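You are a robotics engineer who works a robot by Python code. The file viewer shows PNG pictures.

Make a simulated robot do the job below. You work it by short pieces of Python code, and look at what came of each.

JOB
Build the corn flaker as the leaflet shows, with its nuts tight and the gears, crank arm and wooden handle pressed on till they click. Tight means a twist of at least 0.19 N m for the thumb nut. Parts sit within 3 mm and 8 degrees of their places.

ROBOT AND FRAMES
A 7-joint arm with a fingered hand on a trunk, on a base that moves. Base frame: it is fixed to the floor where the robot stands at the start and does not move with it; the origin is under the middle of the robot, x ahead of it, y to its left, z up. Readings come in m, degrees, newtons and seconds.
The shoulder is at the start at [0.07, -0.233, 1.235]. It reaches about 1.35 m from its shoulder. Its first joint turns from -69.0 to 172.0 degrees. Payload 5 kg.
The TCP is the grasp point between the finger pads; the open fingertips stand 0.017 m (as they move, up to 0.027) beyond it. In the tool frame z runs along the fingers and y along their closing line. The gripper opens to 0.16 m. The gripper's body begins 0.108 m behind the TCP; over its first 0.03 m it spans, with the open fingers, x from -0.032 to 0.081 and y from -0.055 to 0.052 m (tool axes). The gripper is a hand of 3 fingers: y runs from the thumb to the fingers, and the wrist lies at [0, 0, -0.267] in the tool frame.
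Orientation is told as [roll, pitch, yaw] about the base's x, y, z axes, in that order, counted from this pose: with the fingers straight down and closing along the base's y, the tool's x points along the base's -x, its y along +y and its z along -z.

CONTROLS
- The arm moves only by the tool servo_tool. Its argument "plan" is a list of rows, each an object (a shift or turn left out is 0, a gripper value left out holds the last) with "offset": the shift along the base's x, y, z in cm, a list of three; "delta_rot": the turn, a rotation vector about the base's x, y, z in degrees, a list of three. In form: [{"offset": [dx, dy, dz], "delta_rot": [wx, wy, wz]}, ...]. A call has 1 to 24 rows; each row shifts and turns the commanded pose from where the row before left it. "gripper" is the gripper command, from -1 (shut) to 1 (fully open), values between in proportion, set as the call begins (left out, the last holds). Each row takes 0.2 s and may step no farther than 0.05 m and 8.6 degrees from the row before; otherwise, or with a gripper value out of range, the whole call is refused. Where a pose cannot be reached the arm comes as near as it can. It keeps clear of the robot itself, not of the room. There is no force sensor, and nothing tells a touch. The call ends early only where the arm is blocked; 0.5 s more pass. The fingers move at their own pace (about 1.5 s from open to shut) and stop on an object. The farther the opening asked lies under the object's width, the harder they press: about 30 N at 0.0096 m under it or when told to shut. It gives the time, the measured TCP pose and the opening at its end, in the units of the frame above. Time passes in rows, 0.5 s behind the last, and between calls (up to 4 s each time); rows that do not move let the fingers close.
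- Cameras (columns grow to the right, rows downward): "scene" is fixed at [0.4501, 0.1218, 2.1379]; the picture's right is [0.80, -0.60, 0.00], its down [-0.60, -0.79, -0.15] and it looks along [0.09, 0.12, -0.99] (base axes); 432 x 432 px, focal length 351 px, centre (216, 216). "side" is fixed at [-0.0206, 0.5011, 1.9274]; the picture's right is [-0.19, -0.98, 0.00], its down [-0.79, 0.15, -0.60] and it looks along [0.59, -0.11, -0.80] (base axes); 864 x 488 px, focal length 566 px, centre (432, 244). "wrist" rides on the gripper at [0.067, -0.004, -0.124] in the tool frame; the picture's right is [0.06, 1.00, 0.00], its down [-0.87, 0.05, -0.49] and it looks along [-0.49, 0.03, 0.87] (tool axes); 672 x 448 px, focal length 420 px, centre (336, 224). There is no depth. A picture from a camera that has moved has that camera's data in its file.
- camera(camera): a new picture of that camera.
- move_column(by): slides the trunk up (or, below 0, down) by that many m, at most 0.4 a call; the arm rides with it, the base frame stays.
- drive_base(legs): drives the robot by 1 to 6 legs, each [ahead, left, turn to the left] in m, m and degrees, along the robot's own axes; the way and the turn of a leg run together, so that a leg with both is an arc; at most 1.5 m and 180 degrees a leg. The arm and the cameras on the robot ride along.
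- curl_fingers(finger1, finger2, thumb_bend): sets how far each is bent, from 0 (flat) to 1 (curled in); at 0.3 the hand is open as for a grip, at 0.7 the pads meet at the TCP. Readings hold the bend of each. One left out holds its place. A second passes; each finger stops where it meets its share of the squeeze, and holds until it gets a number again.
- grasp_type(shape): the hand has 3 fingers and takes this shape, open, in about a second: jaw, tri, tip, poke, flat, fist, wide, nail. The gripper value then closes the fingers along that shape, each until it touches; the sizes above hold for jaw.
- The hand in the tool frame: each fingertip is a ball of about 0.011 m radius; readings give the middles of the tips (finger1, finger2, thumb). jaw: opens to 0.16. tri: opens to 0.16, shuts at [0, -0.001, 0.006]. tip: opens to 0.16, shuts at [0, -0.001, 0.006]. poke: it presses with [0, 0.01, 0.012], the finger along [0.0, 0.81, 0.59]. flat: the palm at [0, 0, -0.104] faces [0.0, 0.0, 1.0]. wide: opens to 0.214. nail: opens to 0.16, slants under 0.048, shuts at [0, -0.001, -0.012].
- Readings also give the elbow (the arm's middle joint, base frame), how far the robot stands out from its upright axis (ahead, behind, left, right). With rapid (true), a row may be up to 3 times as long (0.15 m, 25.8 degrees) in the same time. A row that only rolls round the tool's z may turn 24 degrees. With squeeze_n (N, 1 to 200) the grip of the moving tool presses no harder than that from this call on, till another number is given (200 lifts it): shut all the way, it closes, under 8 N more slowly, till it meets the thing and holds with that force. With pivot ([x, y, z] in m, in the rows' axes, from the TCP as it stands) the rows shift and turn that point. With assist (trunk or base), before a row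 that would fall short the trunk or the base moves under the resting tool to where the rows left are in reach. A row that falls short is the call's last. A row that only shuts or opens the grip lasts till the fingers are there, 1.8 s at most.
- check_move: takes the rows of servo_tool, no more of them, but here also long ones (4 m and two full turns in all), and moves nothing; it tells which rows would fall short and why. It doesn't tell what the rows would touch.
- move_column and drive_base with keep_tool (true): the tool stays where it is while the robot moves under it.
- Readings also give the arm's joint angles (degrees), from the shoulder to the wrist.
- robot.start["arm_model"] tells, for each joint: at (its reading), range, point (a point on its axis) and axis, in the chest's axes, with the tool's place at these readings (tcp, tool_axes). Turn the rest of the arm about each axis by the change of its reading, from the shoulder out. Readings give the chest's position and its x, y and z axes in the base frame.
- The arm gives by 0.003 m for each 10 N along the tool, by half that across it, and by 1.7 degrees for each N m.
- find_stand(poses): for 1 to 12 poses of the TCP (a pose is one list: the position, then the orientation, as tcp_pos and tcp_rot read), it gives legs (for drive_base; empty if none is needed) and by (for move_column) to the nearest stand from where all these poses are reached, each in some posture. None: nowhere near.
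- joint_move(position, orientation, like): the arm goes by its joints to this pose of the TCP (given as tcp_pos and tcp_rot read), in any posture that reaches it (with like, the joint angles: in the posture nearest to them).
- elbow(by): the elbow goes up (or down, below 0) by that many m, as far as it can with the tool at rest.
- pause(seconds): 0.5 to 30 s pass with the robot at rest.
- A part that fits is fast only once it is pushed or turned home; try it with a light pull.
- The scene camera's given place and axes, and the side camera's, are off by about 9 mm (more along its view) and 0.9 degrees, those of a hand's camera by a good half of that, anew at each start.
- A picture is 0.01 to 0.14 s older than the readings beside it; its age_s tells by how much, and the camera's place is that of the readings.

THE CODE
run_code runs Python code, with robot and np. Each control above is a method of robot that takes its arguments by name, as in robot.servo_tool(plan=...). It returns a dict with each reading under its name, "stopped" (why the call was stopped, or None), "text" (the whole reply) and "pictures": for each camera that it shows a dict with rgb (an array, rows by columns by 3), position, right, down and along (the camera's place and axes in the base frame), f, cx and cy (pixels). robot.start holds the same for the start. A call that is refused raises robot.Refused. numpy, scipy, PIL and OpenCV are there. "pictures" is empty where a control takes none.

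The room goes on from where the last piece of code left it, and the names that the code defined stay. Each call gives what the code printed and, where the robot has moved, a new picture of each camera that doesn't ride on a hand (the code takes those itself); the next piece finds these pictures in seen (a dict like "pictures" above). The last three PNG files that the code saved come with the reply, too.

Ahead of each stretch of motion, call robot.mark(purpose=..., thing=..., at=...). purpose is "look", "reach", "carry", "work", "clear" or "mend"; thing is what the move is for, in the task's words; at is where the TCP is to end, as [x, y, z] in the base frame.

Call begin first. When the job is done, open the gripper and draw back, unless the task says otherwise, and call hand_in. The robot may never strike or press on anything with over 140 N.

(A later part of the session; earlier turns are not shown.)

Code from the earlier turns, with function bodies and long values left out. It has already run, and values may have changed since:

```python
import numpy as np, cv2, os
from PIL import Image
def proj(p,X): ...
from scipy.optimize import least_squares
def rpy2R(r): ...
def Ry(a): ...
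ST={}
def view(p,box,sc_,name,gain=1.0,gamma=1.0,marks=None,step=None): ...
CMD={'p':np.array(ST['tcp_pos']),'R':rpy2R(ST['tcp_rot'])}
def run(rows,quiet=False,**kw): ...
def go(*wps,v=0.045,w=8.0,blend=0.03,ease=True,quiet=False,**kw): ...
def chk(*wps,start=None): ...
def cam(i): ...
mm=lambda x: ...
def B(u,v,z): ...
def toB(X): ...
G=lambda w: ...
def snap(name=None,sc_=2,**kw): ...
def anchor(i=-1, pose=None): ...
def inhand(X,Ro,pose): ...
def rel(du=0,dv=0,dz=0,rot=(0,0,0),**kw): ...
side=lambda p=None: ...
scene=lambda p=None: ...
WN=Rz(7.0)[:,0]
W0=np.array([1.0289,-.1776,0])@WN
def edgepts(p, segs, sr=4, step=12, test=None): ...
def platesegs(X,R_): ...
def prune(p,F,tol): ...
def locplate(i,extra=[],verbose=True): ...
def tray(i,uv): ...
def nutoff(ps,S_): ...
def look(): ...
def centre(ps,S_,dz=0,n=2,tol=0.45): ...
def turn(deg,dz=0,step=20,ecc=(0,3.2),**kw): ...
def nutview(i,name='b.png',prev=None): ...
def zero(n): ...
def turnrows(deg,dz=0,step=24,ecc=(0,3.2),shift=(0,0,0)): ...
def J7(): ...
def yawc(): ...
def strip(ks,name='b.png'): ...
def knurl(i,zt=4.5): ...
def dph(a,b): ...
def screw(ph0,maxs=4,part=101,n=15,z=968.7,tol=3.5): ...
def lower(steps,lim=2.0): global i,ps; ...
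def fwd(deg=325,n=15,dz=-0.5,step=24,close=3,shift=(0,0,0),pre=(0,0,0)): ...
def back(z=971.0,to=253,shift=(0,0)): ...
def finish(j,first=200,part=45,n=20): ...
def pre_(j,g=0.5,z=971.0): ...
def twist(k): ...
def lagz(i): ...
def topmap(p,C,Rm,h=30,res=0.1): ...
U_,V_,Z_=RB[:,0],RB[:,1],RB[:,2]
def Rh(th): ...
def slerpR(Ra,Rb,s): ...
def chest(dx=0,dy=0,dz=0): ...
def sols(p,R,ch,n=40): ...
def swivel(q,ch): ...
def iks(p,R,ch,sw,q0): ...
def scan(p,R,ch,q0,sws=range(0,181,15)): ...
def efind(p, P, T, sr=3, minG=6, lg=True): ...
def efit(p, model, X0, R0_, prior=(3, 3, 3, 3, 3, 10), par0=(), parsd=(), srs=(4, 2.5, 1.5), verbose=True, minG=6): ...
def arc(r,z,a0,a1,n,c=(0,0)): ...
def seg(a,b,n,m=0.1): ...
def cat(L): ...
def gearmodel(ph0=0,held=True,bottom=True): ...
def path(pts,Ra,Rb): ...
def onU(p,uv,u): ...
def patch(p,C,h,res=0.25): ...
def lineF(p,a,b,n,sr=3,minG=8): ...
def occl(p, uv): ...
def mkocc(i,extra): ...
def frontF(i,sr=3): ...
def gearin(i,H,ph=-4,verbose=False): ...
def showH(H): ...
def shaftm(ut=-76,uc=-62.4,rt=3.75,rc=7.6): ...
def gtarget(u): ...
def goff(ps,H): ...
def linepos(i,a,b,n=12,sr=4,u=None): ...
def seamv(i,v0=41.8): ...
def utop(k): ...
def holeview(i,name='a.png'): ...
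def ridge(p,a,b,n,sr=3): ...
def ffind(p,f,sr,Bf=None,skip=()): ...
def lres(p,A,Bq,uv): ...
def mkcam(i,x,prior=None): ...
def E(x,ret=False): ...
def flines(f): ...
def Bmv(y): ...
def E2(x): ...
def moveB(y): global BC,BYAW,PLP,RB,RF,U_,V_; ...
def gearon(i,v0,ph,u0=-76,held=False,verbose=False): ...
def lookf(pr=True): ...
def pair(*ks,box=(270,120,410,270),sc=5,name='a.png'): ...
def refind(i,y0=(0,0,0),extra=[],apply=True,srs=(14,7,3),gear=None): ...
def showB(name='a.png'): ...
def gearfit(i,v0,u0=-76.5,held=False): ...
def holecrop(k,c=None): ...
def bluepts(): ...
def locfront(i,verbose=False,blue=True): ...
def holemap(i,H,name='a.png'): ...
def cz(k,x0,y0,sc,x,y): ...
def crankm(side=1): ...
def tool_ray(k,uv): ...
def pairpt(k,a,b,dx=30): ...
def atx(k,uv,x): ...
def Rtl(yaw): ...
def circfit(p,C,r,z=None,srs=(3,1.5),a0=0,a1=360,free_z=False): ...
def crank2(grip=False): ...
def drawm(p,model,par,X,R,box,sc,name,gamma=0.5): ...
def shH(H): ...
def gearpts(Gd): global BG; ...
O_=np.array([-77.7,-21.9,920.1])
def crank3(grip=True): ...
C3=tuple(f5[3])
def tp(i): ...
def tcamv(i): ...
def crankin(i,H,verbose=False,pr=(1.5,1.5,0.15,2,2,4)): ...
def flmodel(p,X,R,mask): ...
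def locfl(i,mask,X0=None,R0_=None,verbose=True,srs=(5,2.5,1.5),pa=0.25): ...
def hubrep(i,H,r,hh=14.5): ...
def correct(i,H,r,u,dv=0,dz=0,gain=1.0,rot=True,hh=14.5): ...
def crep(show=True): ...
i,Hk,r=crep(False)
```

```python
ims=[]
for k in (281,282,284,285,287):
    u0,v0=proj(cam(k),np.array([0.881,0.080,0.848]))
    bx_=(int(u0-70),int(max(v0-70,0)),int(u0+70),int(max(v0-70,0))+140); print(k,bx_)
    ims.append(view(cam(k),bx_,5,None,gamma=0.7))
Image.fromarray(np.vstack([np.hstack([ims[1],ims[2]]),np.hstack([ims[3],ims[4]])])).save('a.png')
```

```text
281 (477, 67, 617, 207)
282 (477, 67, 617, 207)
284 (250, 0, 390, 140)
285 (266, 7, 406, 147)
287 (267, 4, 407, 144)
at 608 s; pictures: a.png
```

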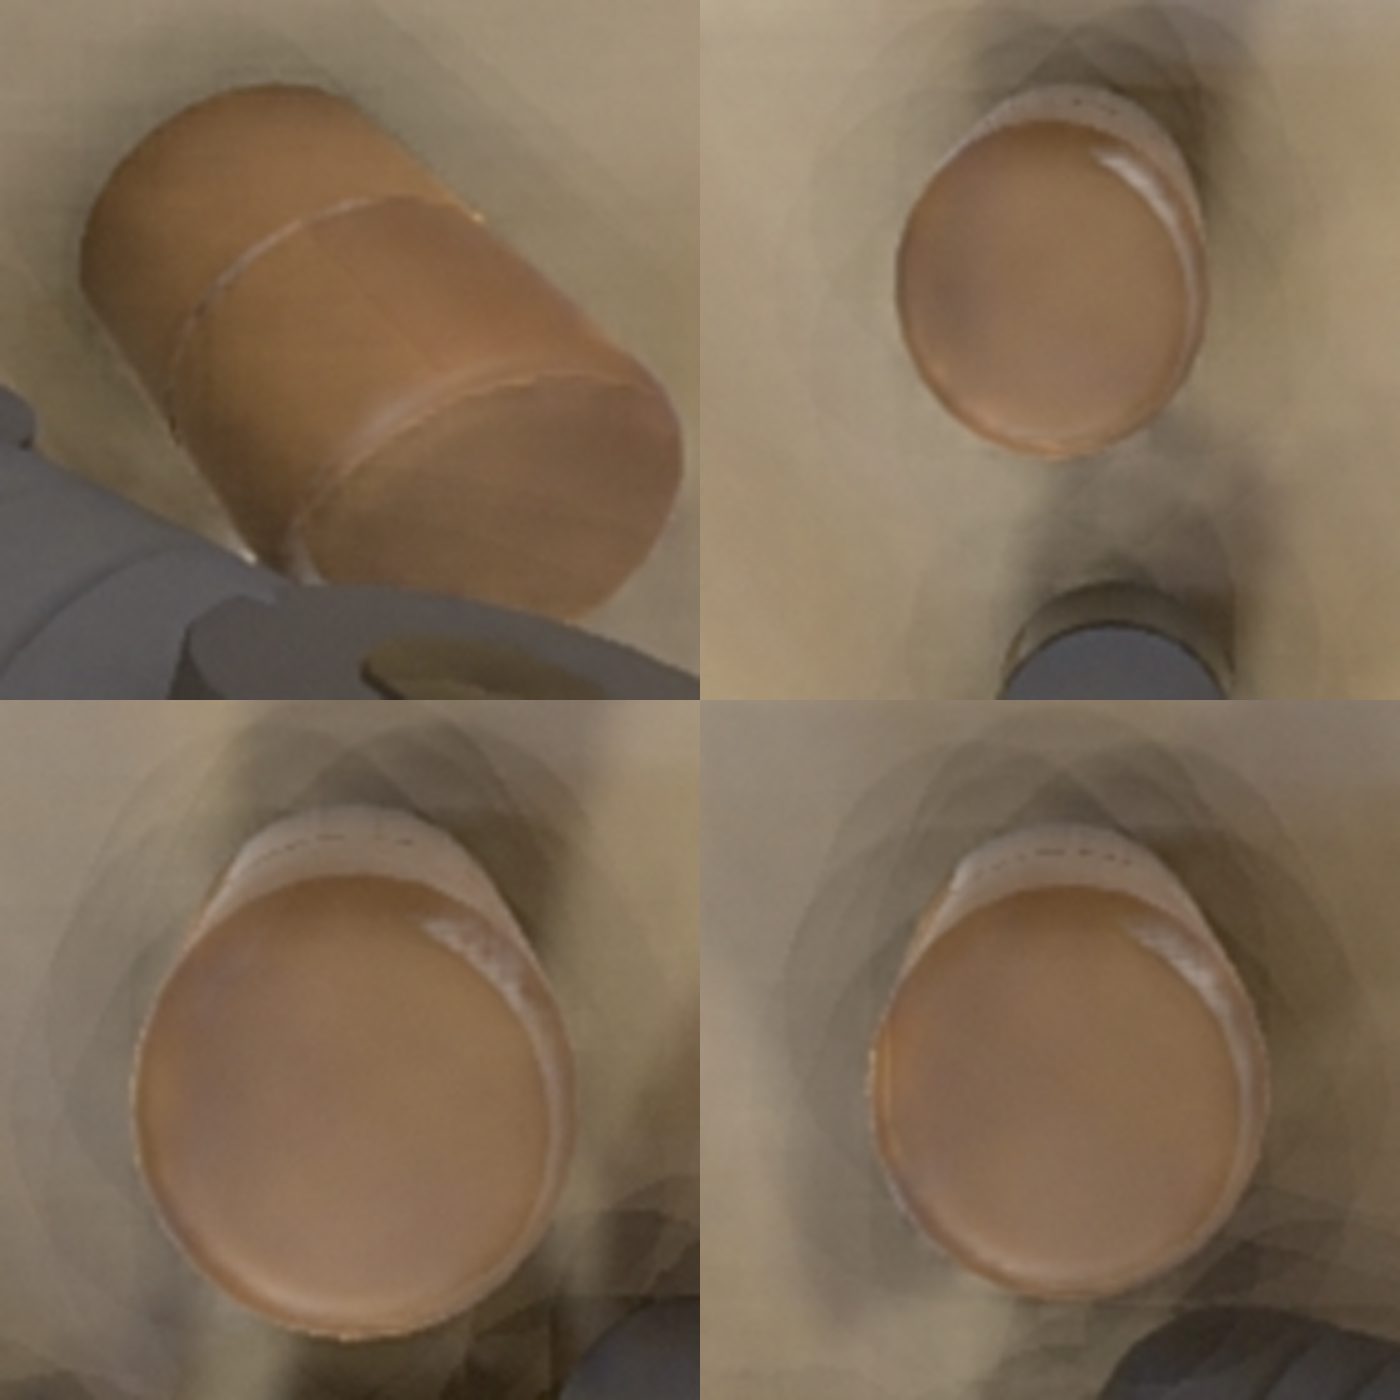

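```python
def cylpts(p,X,R,r,L,ch=1.0,nside=8,top_near=False,m=None):
    """X: centre of closed end, R[:,2]: axis toward the open end. returns model pts (mm) of the outline"""
    c=R.T@(np.array(p['position'])-X)*1000
    a0=np.degrees(np.arctan2(c[1],c[0])); dd=np.hypot(c[0],c[1])
    da=np.degrees(np.arccos(min(r/dd,0.99)))
    S=[arc(r,L,a0-da+8,a0+da-8,10),arc(r,ch,a0+da+5,a0+360-da-5,22)]
    for s_ in (-1,1):
        a=np.radians(a0+s_*da); q=np.array([r*np.cos(a),r*np.sin(a),0])
        S.append(seg(q+[0,0,ch],q+[0,0,L],nside))
    return cat(S)
Rdn=np.diag([1.,-1,-1])
def fitcyl(ks,x0,masks={}):
    x=np.array(x0,float)
    for sr in (6,3,1.5):
        obs=[]
        for j,k in enumerate(ks):
            p=cam(k); off=x[5+2*j:7+2*j]
            X=np.r_[x[:2]+off,x[2]]/1000
            P,T=cylpts(p,X,Rdn,x[3],x[2]-x[4])
            W=X+(P/1000)@Rdn.T
            f=efind(p,W,T@Rdn.T,sr,4)
            obs.append(f)
        if sr==6: print(obs[0][:2])
        def res(y):
            out=[]
            for j,k in enumerate(ks):
                p=cam(k); off=y[5+2*j:7+2*j]; X=np.r_[y[:2]+off,y[2]]/1000
                P,T=cylpts(p,X,Rdn,y[3],y[2]-y[4]); W=X+(P/1000)@Rdn.T; uv=proj(p,W)
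                for o in obs[j]: out.append((uv[o[0]]-o[1])@o[2])
            return np.r_[out,y[5:]/0.7*0.5]
        s_=least_squares(res,x,loss='cauchy',f_scale=0.7); x=s_.x
    print(np.round(x,2),np.median(abs(s_.fun)))
    return x
ks=(282,284,285,287)
try:
    xh=fitcyl(ks,[881,80,866,10.8,826.6]+[0]*8)
    ims=[]
    for j,k in enumerate(ks):
        p=cam(k); X=np.r_[xh[:2]+xh[5+2*j:7+2*j],xh[2]]/1000
        P,T=cylpts(p,X,Rdn,xh[3],xh[2]-xh[4]); W=X+(P/1000)@Rdn.T
        u0,v0=proj(p,np.array([0.881,0.080,0.848])); bx_=(int(u0-70),int(max(v0-70,0)),int(u0+70),int(max(v0-70,0))+140)
        ims.append(view(p,bx_,5,None,gamma=0.7,marks=W))
    Image.fromarray(np.vstack([np.hstack(ims[:2]),np.hstack(ims[2:])])).save('a.png')
except Exception as e:
    import traceback; traceback.print_exc()
```

```text
(array([ 0,  1,  2,  3,  4,  5,  6,  7,  8,  9, 10, 11, 12, 13, 14, 15, 16, 17, 22, 23, 24, 25, 26, 27, 31, 32, 33, 34, 35, 36, 37, 38, 39, 40, 41, 42, 43, 44,
       45, 46, 47]), array([[494.2165, 126.5233],
       [493.0485, 118.7189],
       [494.7282, 110.636 ],
       [498.7247, 102.821 ],
       [504.6622,  95.6697],
       [512.2532,  89.8079],
       [520.8197,  85.7093],
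       [529.6239,  83.9878],
       [537.7748,  84.0939],
       [544.9176,  86.1313],
       [603.849 , 138.6858],
       [606.8143, 141.6669],
       [609.8855, 145.1871],
       [611.9212, 149.7577],
       [613.3202, 155.1344],
       [613.5039, 161.1155],
       [611.7009, 167.0128],
       [609.2766, 173.0351],
       [581.0924, 189.2063],
       [574.0847, 187.7389],
       [570.1969, 195.5729],
       [563.9592, 194.4547],
       [558.3707, 195.1879],
       [552.8736, 195.6579],
       [540.9788, 182.1683],
       [528.6337, 178.6827],
       [523.4988, 171.5171],
       [519.3442, 164.2254],
       [514.851 , 157.6749],
       [510.5296, 151.4767],
       [506.7658, 145.3315],
       [502.8138, 139.7226],
       [499.3374, 134.1649],
       [595.1543, 131.3318],
       [588.1277, 124.5613],
       [581.2533, 118.4318],
       [574.3902, 113.0369],
       [567.7603, 108.0674],
       [563.7698, 100.7559],
       [558.4342,  95.5503],
       [552.9873,  91.0156]]))
Traceback (most recent call last):
  File "code313", line 37, in <module>
    xh=fitcyl(ks,[881,80,866,10.8,826.6]+[0]*8)
  File "code313", line 32, in fitcyl
    s_=least_squares(res,x,loss='cauchy',f_scale=0.7); x=s_.x
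  File "code313", line 30, in res
    for o in obs[j]: out.append((uv[o[0]]-o[1])@o[2])
                                ~~~~~~~~~~~~~~~^~~~~
ValueError: matmul: Input operand 1 does not have enough dimensions (has 0, gufunc core with signature (n?,k),(k,m?)->(n?,m?) requires 1)
at 608 s; pictures: none, as the robot has not moved
```

```python
def fitcyl(ks,x0):
    x=np.array(x0,float)
    for sr in (6,3,1.5):
        obs=[]
        for j,k in enumerate(ks):
            p=cam(k); X=np.r_[x[:2]+x[5+2*j:7+2*j],x[2]]/1000
            P,T=cylpts(p,X,Rdn,x[3],x[2]-x[4])
            obs.append(efind(p,X+(P/1000)@Rdn.T,T@Rdn.T,sr,4))
        def res(y):
            out=[]
            for j,k in enumerate(ks):
                p=cam(k); X=np.r_[y[:2]+y[5+2*j:7+2*j],y[2]]/1000
                P,T=cylpts(p,X,Rdn,y[3],y[2]-y[4]); uv=proj(p,X+(P/1000)@Rdn.T)
                o=obs[j]; out.append(((uv[o[0]]-o[1])*o[2]).sum(1))
            return np.r_[np.concatenate(out),y[5:]/0.7*0.5]
        s_=least_squares(res,x,loss='cauchy',f_scale=0.7); x=s_.x
    print(np.round(x,2),np.median(abs(s_.fun)),len(obs[0]))
    return x
xh=fitcyl(ks,[881,80,866,10.8,826.6]+[0]*8)
ims=[]
for j,k in enumerate(ks):
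    p=cam(k); X=np.r_[xh[:2]+xh[5+2*j:7+2*j],xh[2]]/1000
    P,T=cylpts(p,X,Rdn,xh[3],xh[2]-xh[4]); W=X+(P/1000)@Rdn.T
    u0,v0=proj(p,np.array([0.881,0.080,0.848])); bx_=(int(u0-70),int(max(v0-70,0)),int(u0+70),int(max(v0-70,0))+140)
    ims.append(view(p,bx_,5,None,gamma=0.7,marks=W))
Image.fromarray(np.vstack([np.hstack(ims[:2]),np.hstack(ims[2:])])).save('a.png')
```

```text
[881.87  80.13 868.67  10.81 827.66  -0.22  -0.39   0.18   0.02  -0.33   0.16   0.38   0.17] 0.27636194939269765 3
at 608 s; pictures: a.png
```

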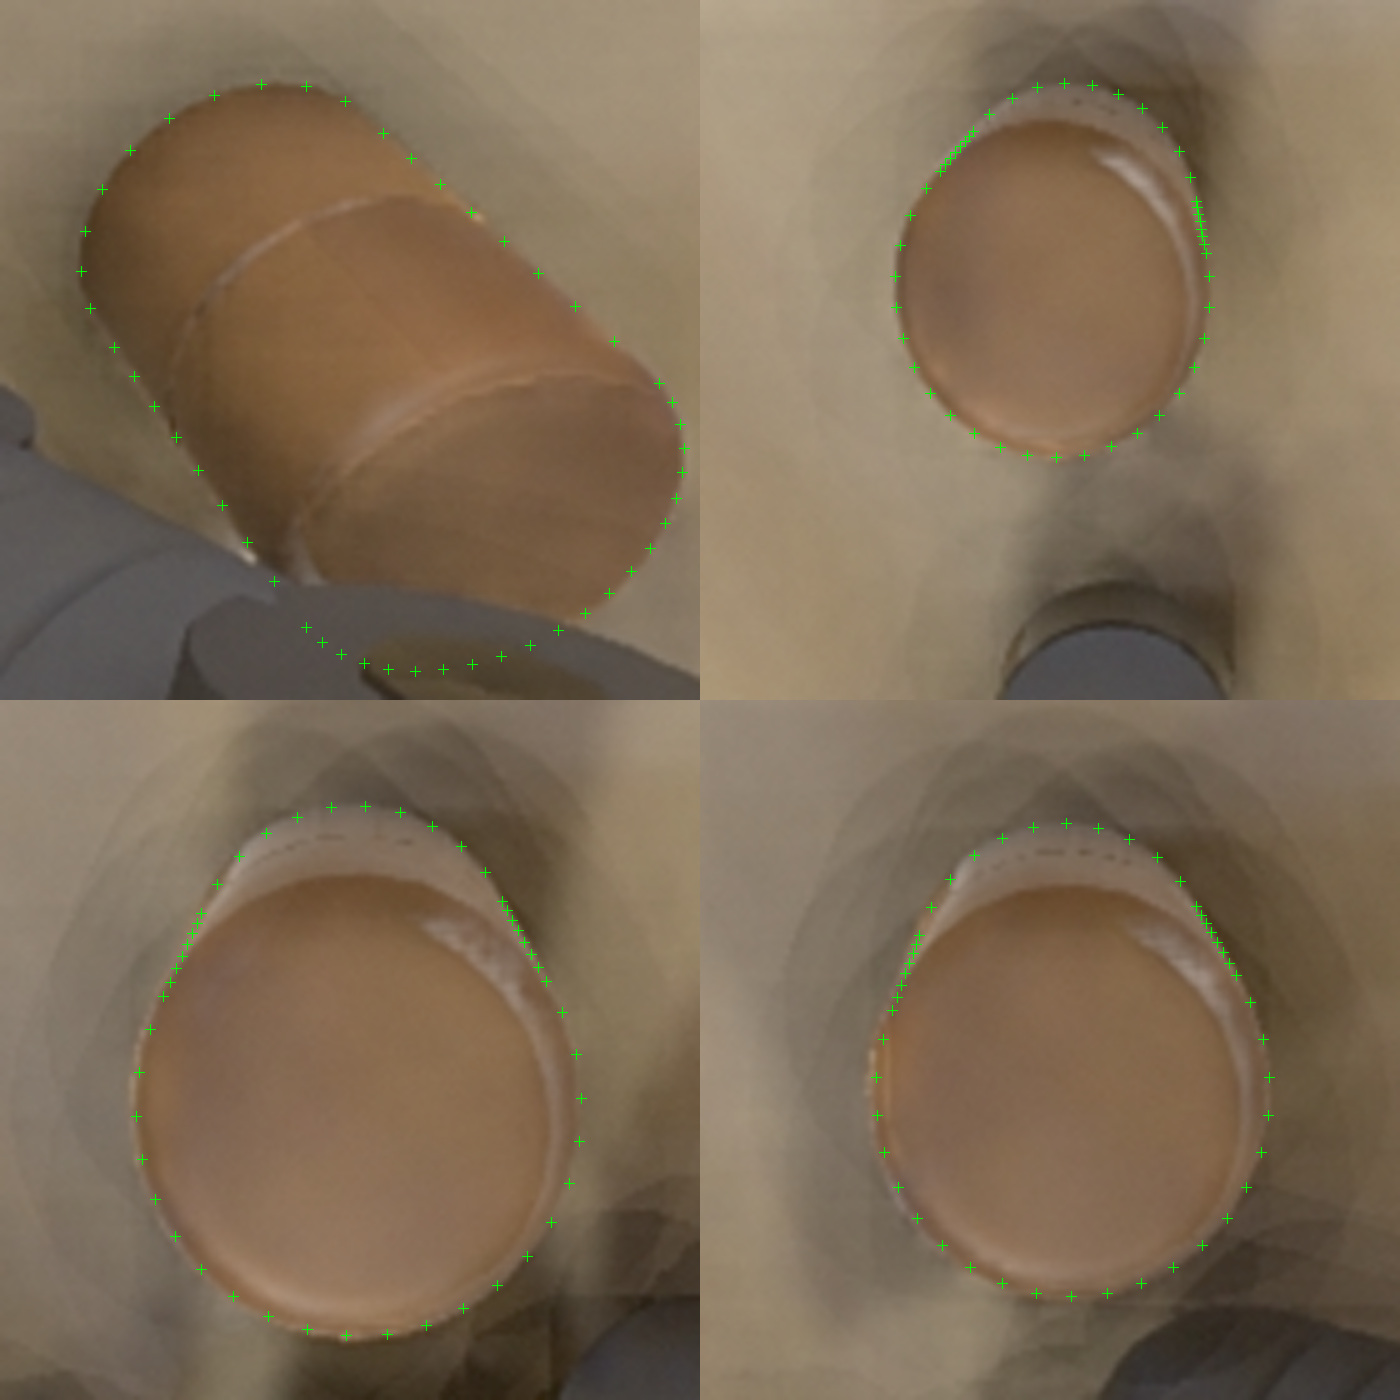

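```python
robot.mark(purpose='clear',thing='crank arm',at=[float(x) for x in CMD['p']-U_*0.05])
run(zero(2),gripper=G(0.036),squeeze_n=200,quiet=True)
rel(du=-50,dz=4,v=0.02)
i=snap('a.png'); iC=i
```

```text
t 610.3 tcp [0.6326 0.4705 0.9208] [91.9, 69.2, -81.2] err mm [-1.5  1.3 -0.8] deg [ 0.19  0.07 -0.08] w 0.0358 q [9.9, 14.2, -77.9, 97.5, 69.9, -9.7, 77.3]
snap 296 pose [632.4 470.7 921.6] [ 91.85  69.16 -81.25] vs cmd [-1.7  1.4  0. ] [ 0.15  0.08 -0.09]
at 610 s; pictures: scene, side, a.png
```

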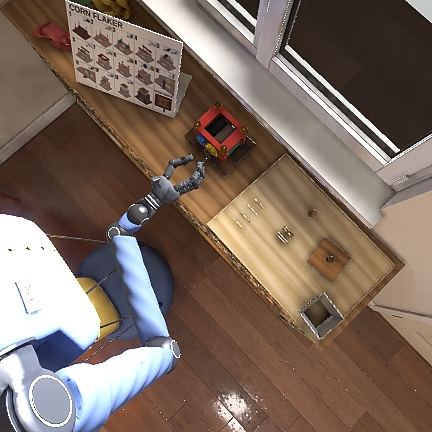

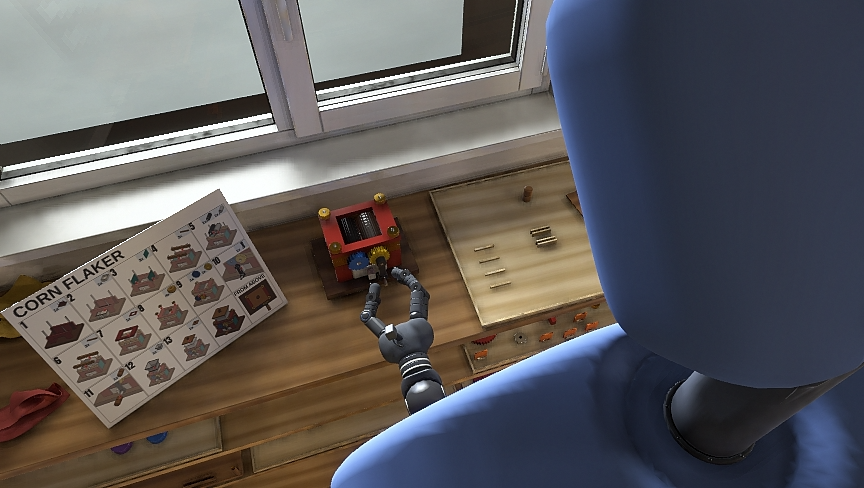

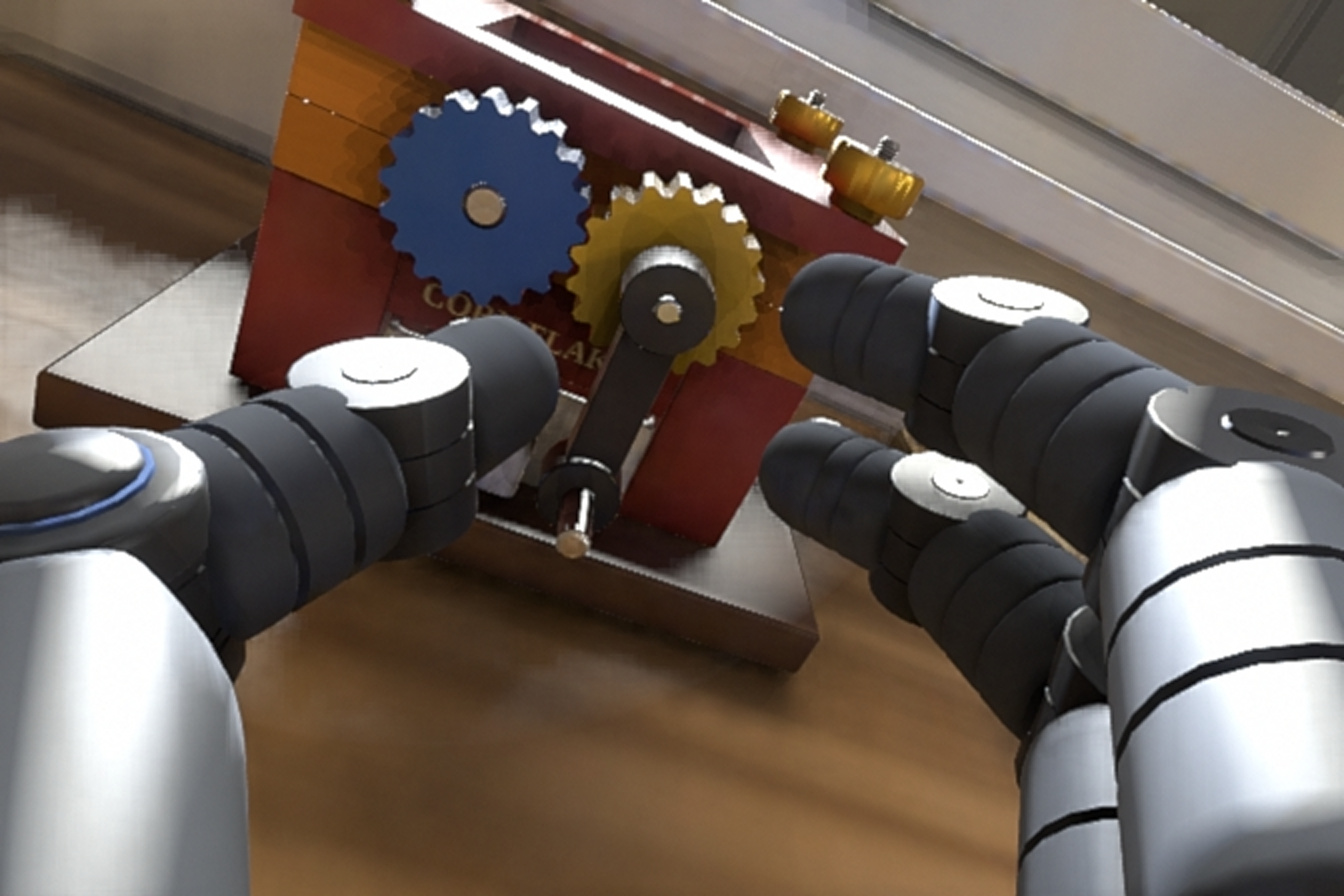

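```python
MK2=np.zeros((448,672),np.uint8)
poly=np.array([(0,420),(180,420),(280,380),(300,335),(430,322),(500,305),(550,330),(570,385),(600,330),(612,280),(640,235),(700,240),(725,290),(715,345),(680,375),(630,490),(625,540),(590,570),(545,565),(520,470),(480,540),(380,575),(250,660),(255,896),(0,896)])/2
cv2.fillPoly(MK2,[poly.astype(np.int32)],255)
poly=np.array([(772,310),(790,260),(850,245),(1020,265),(1200,378),(1344,380),(1344,896),(1005,896),(1005,740),(860,590),(750,490),(765,425),(830,410)])/2
cv2.fillPoly(MK2,[poly.astype(np.int32)],255)
r=locfl(iC,MK2,pa=0.25)
Rcr=np.c_[Z_,np.cross(U_,Z_),U_]
Xcr=r[0]+r[1]@np.array([-95.6-O_[0],0,0])/1000
fc=efit(cam(iC),lambda:crank3(False)(*C3),Xcr,Rcr,prior=(1,1,1,1,1,1),srs=(4,2,1.5))
o=r[1].T@(fc[0]-r[0])*1000+O_; pinT=r[1].T@(fc[0]+fc[1]@np.array([-C3[0],0,-21])/1000-r[0])*1000+O_
print('hub',o,'pin tip',pinT,'axis',np.degrees(r[1].T@fc[1][:,2])[1:], 'flaker',toB(r[0]))
view(cam(iC),(150,20,450,320),4,'a.png',gamma=0.6,marks=np.vstack([r[2],fc[2]]))
# table front edge
ps_=scene(seen['scene']); pd_=side(seen['side'])
view(pd_,(200,280,520,440),4,'b.png',marks=np.array([B(u,v,824) for u in (-260,) for v in range(-200,250,50)]))
```

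```text
efit corr [ 0.67  1.04 -1.89 -0.14 -0.57 -0.56] par [] n 235 in 177 med 0.28
efit corr [ 0.57  0.08 -0.07 -0.68 -1.1   0.15] par [] n 102 in 66 med 0.38
hub [-95.6634 -21.982  920.6689] pin tip [-118.2707  -21.6651  865.8185] axis [-0.123  -1.6696] flaker [-77.  -20.9 918.2]
at 610 s; pictures: a.png, b.png
```

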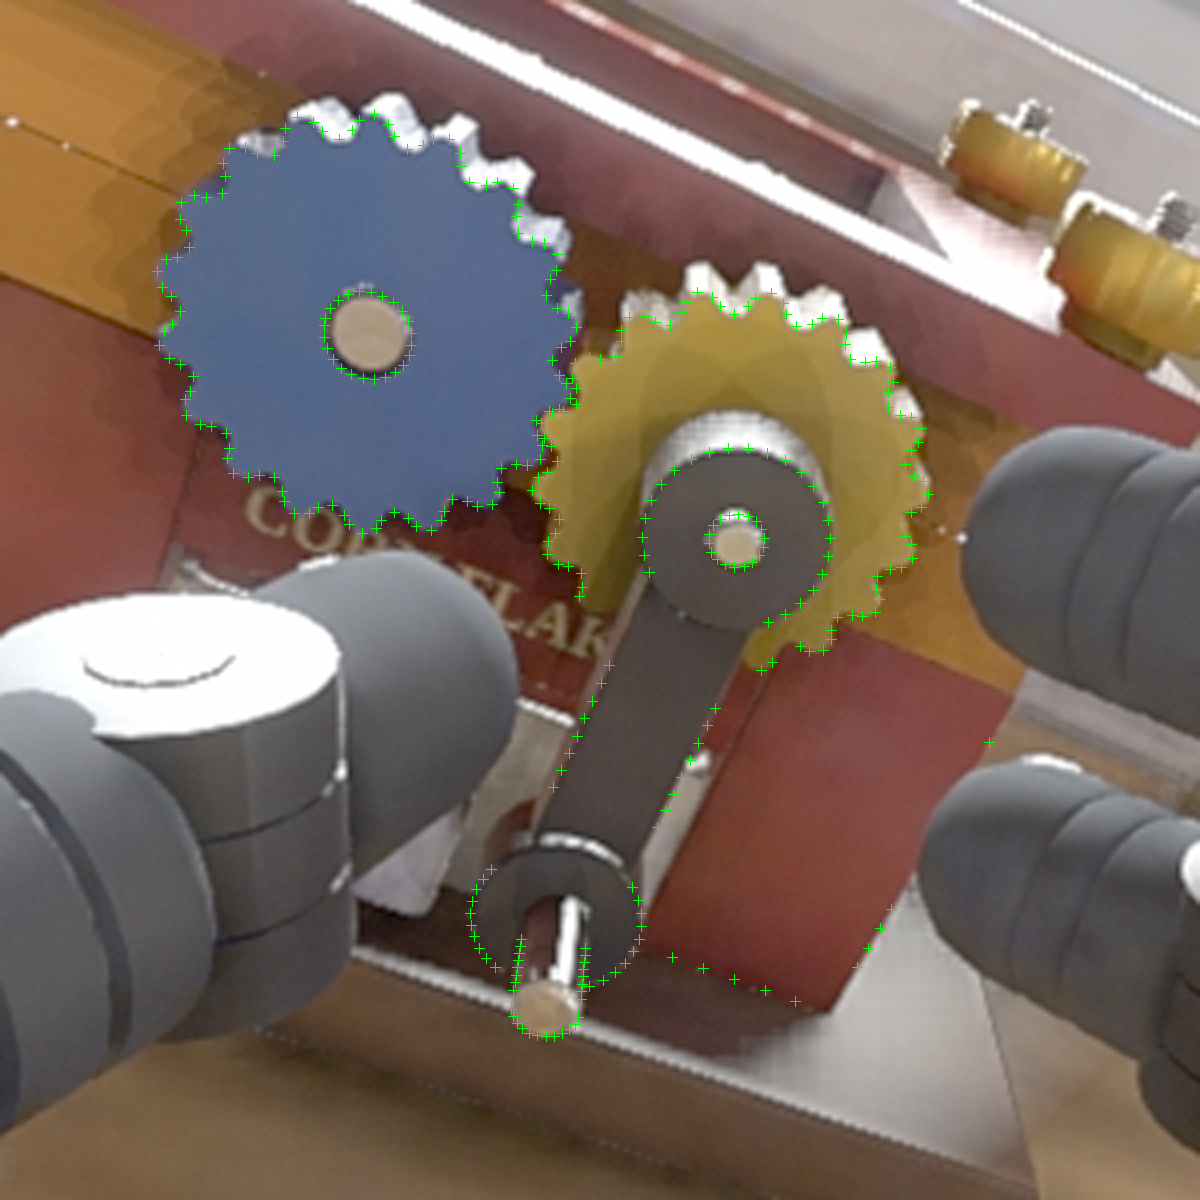

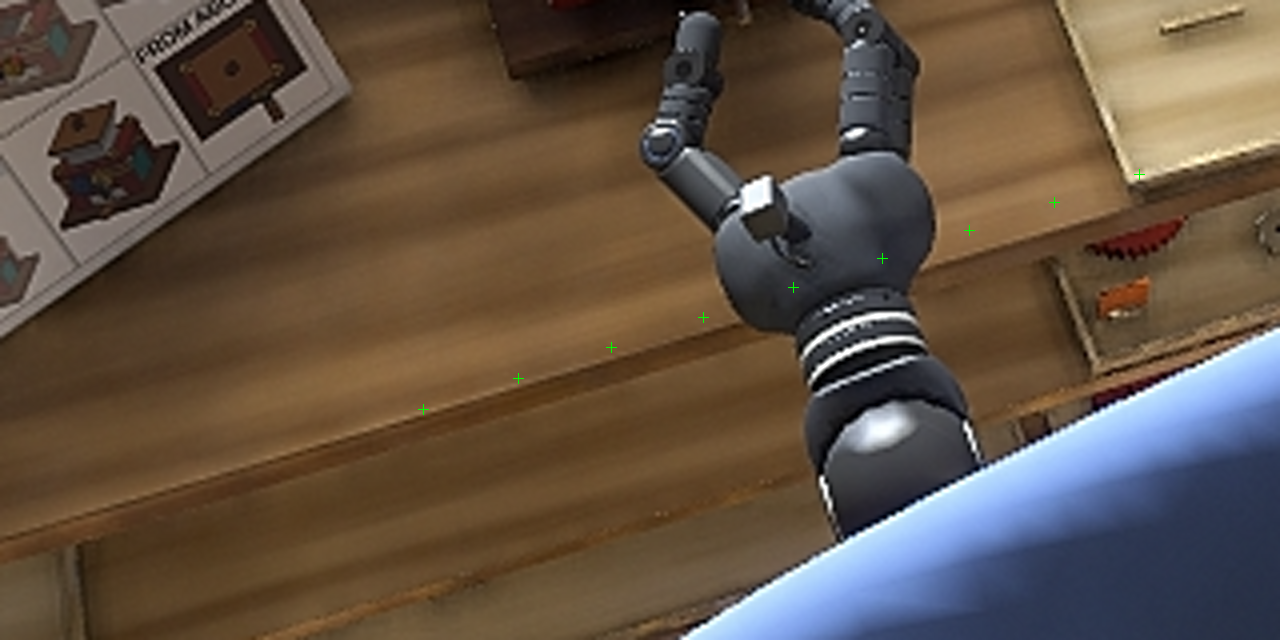

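```python
Rg2=rpy2R([0,0,-81])@Ry(-4.0)
print('axis in tool',Rg2.T@np.array([0,0,-1.]))
hc=np.array([0.8819,0.0801,0.8475]); HOFF=np.array([-0.0005,0.0035,0.0058])
tgH=hc-Rg2@HOFF
preH=tgH+[0,0,0.043]
p0=CMD['p']; Ra=CMD['R']
pts=[(p0-U_*0.012+[0,0,0.012],0.0),(np.array([0.635,0.35,0.975]),.12),(np.array([0.72,0.21,1.01]),.5),(np.array([0.83,0.10,0.965]),.9),(preH+[-0.006,0,0.02],1.0),(preH,1.0)]
wps=path(pts,Ra,Rg2)
for p_,R_ in wps:
    wr=p_+R_@np.array([0,0,-0.267]); cm=p_+R_@np.array([0.081,0,-0.124])
    print(mm(p_),'wrist',mm(wr),'cam',mm(cm),'d',[round(float((x[:2]@np.array(WN)[:2]-W0)*1000)) for x in (p_,wr,cm)])
chk(*wps)
robot.mark(purpose='reach',thing='wooden handle',at=[float(x) for x in tgH])
go(*wps,v=0.045,w=8.0,blend=0.03)
i=snap('a.png')
```

```text
axis in tool [0.0698 0.     0.9976]
[622.2 467.4 933.6] wrist [357.3 434.3 930.2] cam [ 494.6  480.7 1007.7] d [-325, -592, -450]
[635. 350. 975.] wrist [ 378.1  291.1 1017.9] cam [ 518.6  361.7 1065.8] d [-327, -589, -441]
[ 720.  210. 1010.] wrist [ 546.2  126.6 1194.7] cam [ 651.   239.6 1137.6] d [-259, -442, -324]
[830. 100. 965.] wrist [ 793.8   88.6 1229.3] cam [ 808.1  175.5 1090.5] d [-164, -201, -176]
[872.3  80.4 916.3] wrist [ 869.4   98.8 1182.6] cam [ 858.3  168.8 1034.3] d [-124, -125, -127]
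[878.3  80.4 896.3] wrist [ 875.4   98.8 1162.6] cam [ 864.3  168.8 1014.3] d [-118, -119, -121]
every row is in reach
fingertips at the last pose, as now bent (base frame): [[0.903, 0.1, 0.889], [0.907, 0.07, 0.892], [0.847, 0.076, 0.891]]
t 614.7 tcp [0.8763 0.0811 0.8969] [0.5, -3.8, -81.2] err mm [-2.   0.7  0.6] deg [ 0.27 -0.46 -0.17] w 0.0362 q [77.4, 32.1, -99.8, 72.8, -72.7, -9.2, 122.2]
snap 297 pose [875.9  81.7 897.1] [  0.49  -3.76 -81.21] vs cmd [-2.4  1.2  0.8] [ 0.31 -0.45 -0.17]
at 615 s; pictures: scene, side, a.png
```

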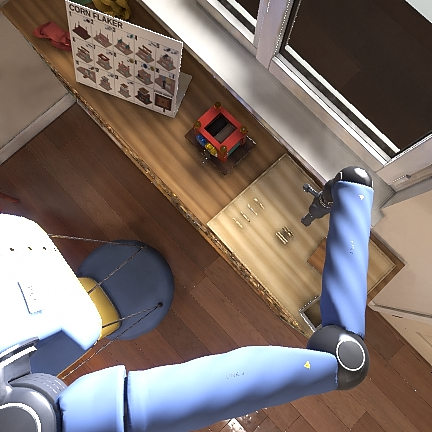

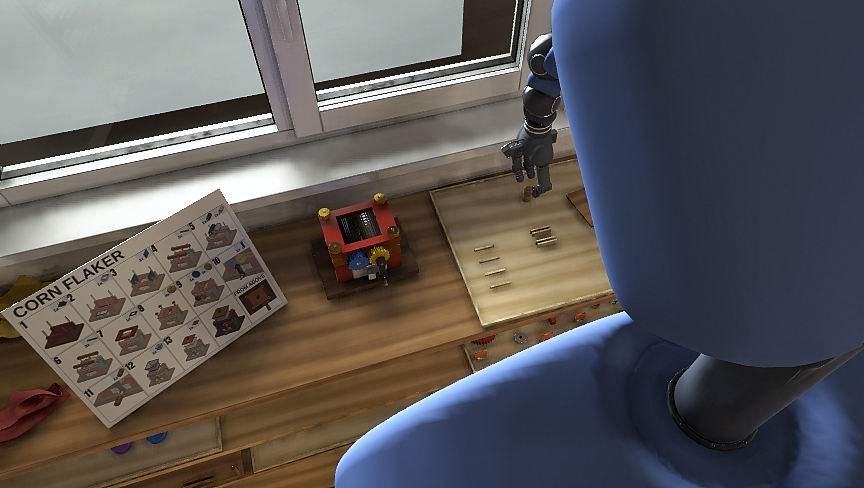

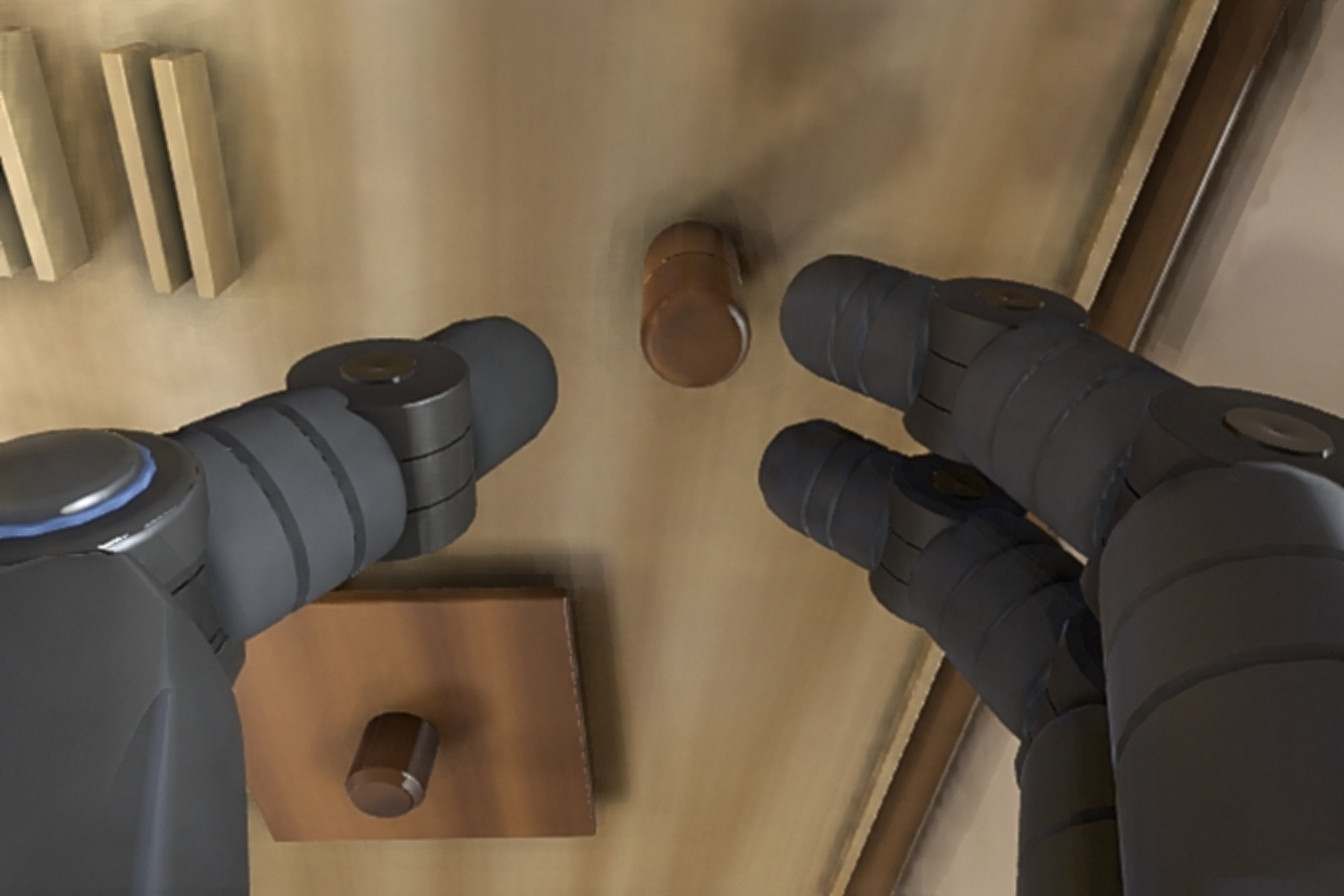

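```python
ks=(282,285,297)
xh2=fitcyl(ks,list(xh[:5])+[0]*6)
hxy=xh2[:2]+xh2[9:11]; print(hxy)
anchor(297)
hc=np.r_[hxy/1000,0.8475]; tgH=hc-Rg2@HOFF
go((tgH+[0,0,0.028],Rg2),(tgH,Rg2),v=0.015,blend=0.005,gripper=G(0.028))
i=snap('a.png'); iH0=i
```

```text
[881.94  80.28 868.13  10.86 827.    -0.01  -0.21  -0.44  -0.09   0.45   0.33] 0.2382937570567054 3
[882.3838  80.6086]
t 615.9 tcp [0.8808 0.0787 0.8521] [-0.2, -4.1, -80.6] err mm [ 2.  -2.3 -1.2] deg [-0.13  0.18  0.39] w 0.0284 q [74.7, 30.0, -100.3, 67.9, -70.4, -9.4, 119.0]
snap 298 pose [880.1  79.8 852.5] [ -0.15  -4.07 -80.64] vs cmd [ 1.3 -1.1 -0.8] [-0.09  0.13  0.35]
at 616 s; pictures: scene, side, a.png
```

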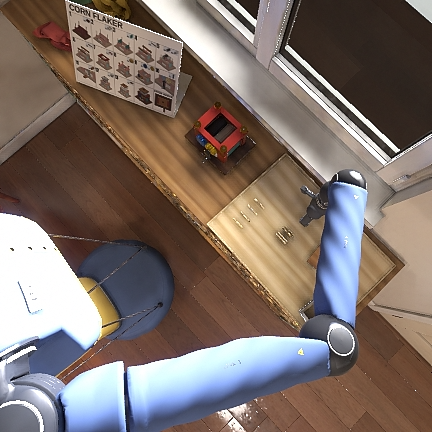

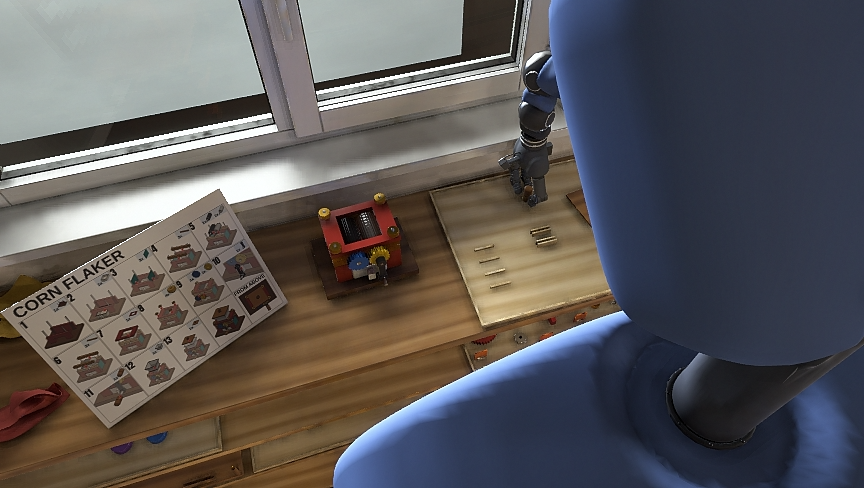

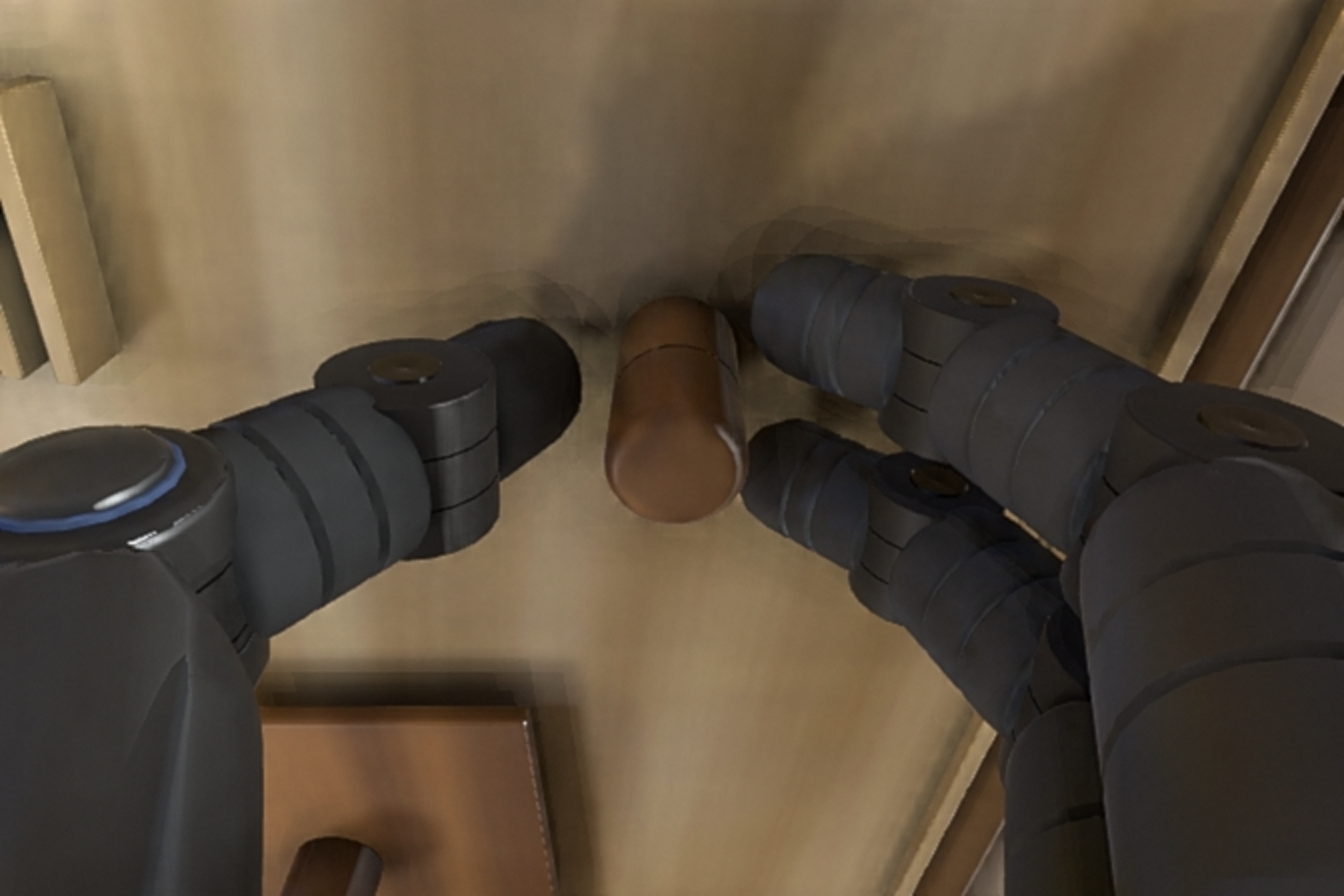

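```python
ks=(282,297,298)
xh3=fitcyl(ks,list(xh2[:5])+[0]*6)
hxy=xh3[:2]+xh3[9:11]
print('in tool at grip height',mm(inhand(np.r_[hxy/1000,0.847],np.eye(3),tp(298))[0]), ST['fingertips'])
p=cam(298); X=np.r_[hxy,xh3[2]]/1000
P,T=cylpts(p,X,Rdn,xh3[3],xh3[2]-xh3[4]); W=X+(P/1000)@Rdn.T
sm=[np.array([X+np.array([10.86*np.cos(a),10.86*np.sin(a),0])/1000+[0,0,(z-xh3[2])/1000] for a in np.radians(np.linspace(40,160,8))]) for z in (846,)]
view(p,(270,130,410,280),7,'a.png',gamma=0.6,marks=np.vstack([W]+sm));
```

```text
[882.02  79.34 869.38  10.81 828.96  -0.77  -0.14   0.18   1.9    0.33  -0.29] 0.21734892950541523 3
in tool at grip height [-0.7  2.1  5.6] [[0.0155, 0.0236, 0.0063], [-0.0154, 0.0241, 0.0063], [0.0006, -0.026, 0.005]]
at 616 s; pictures: a.png
```

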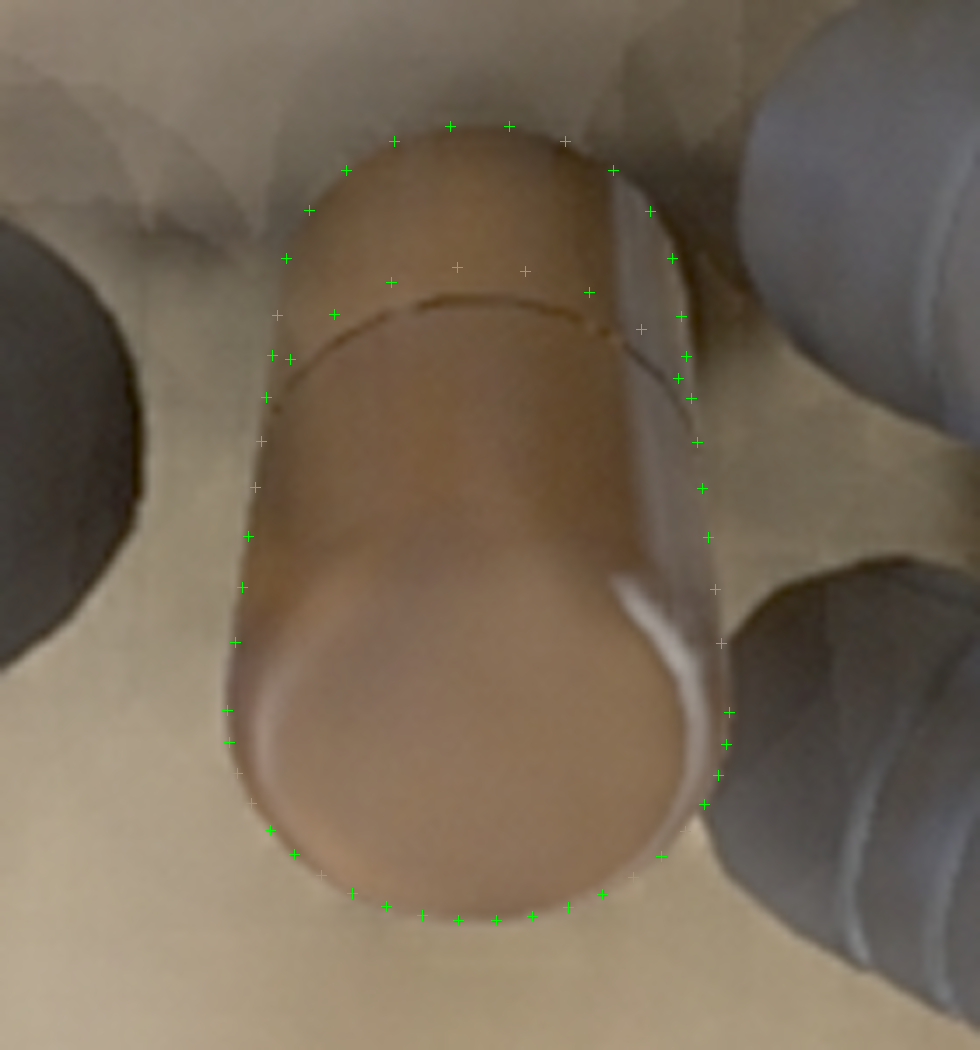

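```python
go((CMD['p']+Rg2@np.array([0.0,-0.0008,0.0008]),Rg2),v=0.01,quiet=True)
run(zero(4),gripper=G(0.006),squeeze_n=26)
i=snap('a.png'); iH1=i; print(ST['fingertips'],ST['grip_width'])
HL=40.6; HR=10.82
def hmodel(p,H,grip=True):
    P,T=cylpts(p,H[0],H[1],HR,HL,nside=10)
    c=H[1].T@(np.array(p['position'])-H[0])*1000; a0=np.degrees(np.arctan2(c[1],c[0]))
    P2,T2=arc(HR,HL-20.2,a0-60,a0+60,9)
    return np.vstack([P,P2]),np.vstack([T,T2])
HH0=inhand(X,Rdn,tp(298)); 
pt_,Rt_=tp(i); p=tcamv(i)
HH0=inhand(X,Rdn,tp(i))
P,T=hmodel(p,HH0)
view(p,(270,130,410,280),7,'b.png',gamma=0.6,marks=HH0[0]+(P/1000)@HH0[1].T);
```

```text
t 617.9 tcp [0.88   0.0804 0.8502] [-0.1, -4.1, -80.6] err mm [ 2.  -0.4 -2.3] deg [-0.11  0.08  0.39] w 0.0121 q [74.6, 30.0, -100.3, 68.0, -70.3, -9.5, 119.1]
snap 299 pose [879.7  80.9 851. ] [ -0.09  -4.01 -80.59] vs cmd [ 1.7  0.1 -1.4] [-0.02  0.09  0.4 ]
[[0.0148, 0.0127, 0.0046], [-0.0151, 0.0161, 0.0056], [0.0, -0.0132, 0.0031]] 0.0121
at 618 s; pictures: scene, side, a.png, b.png
```

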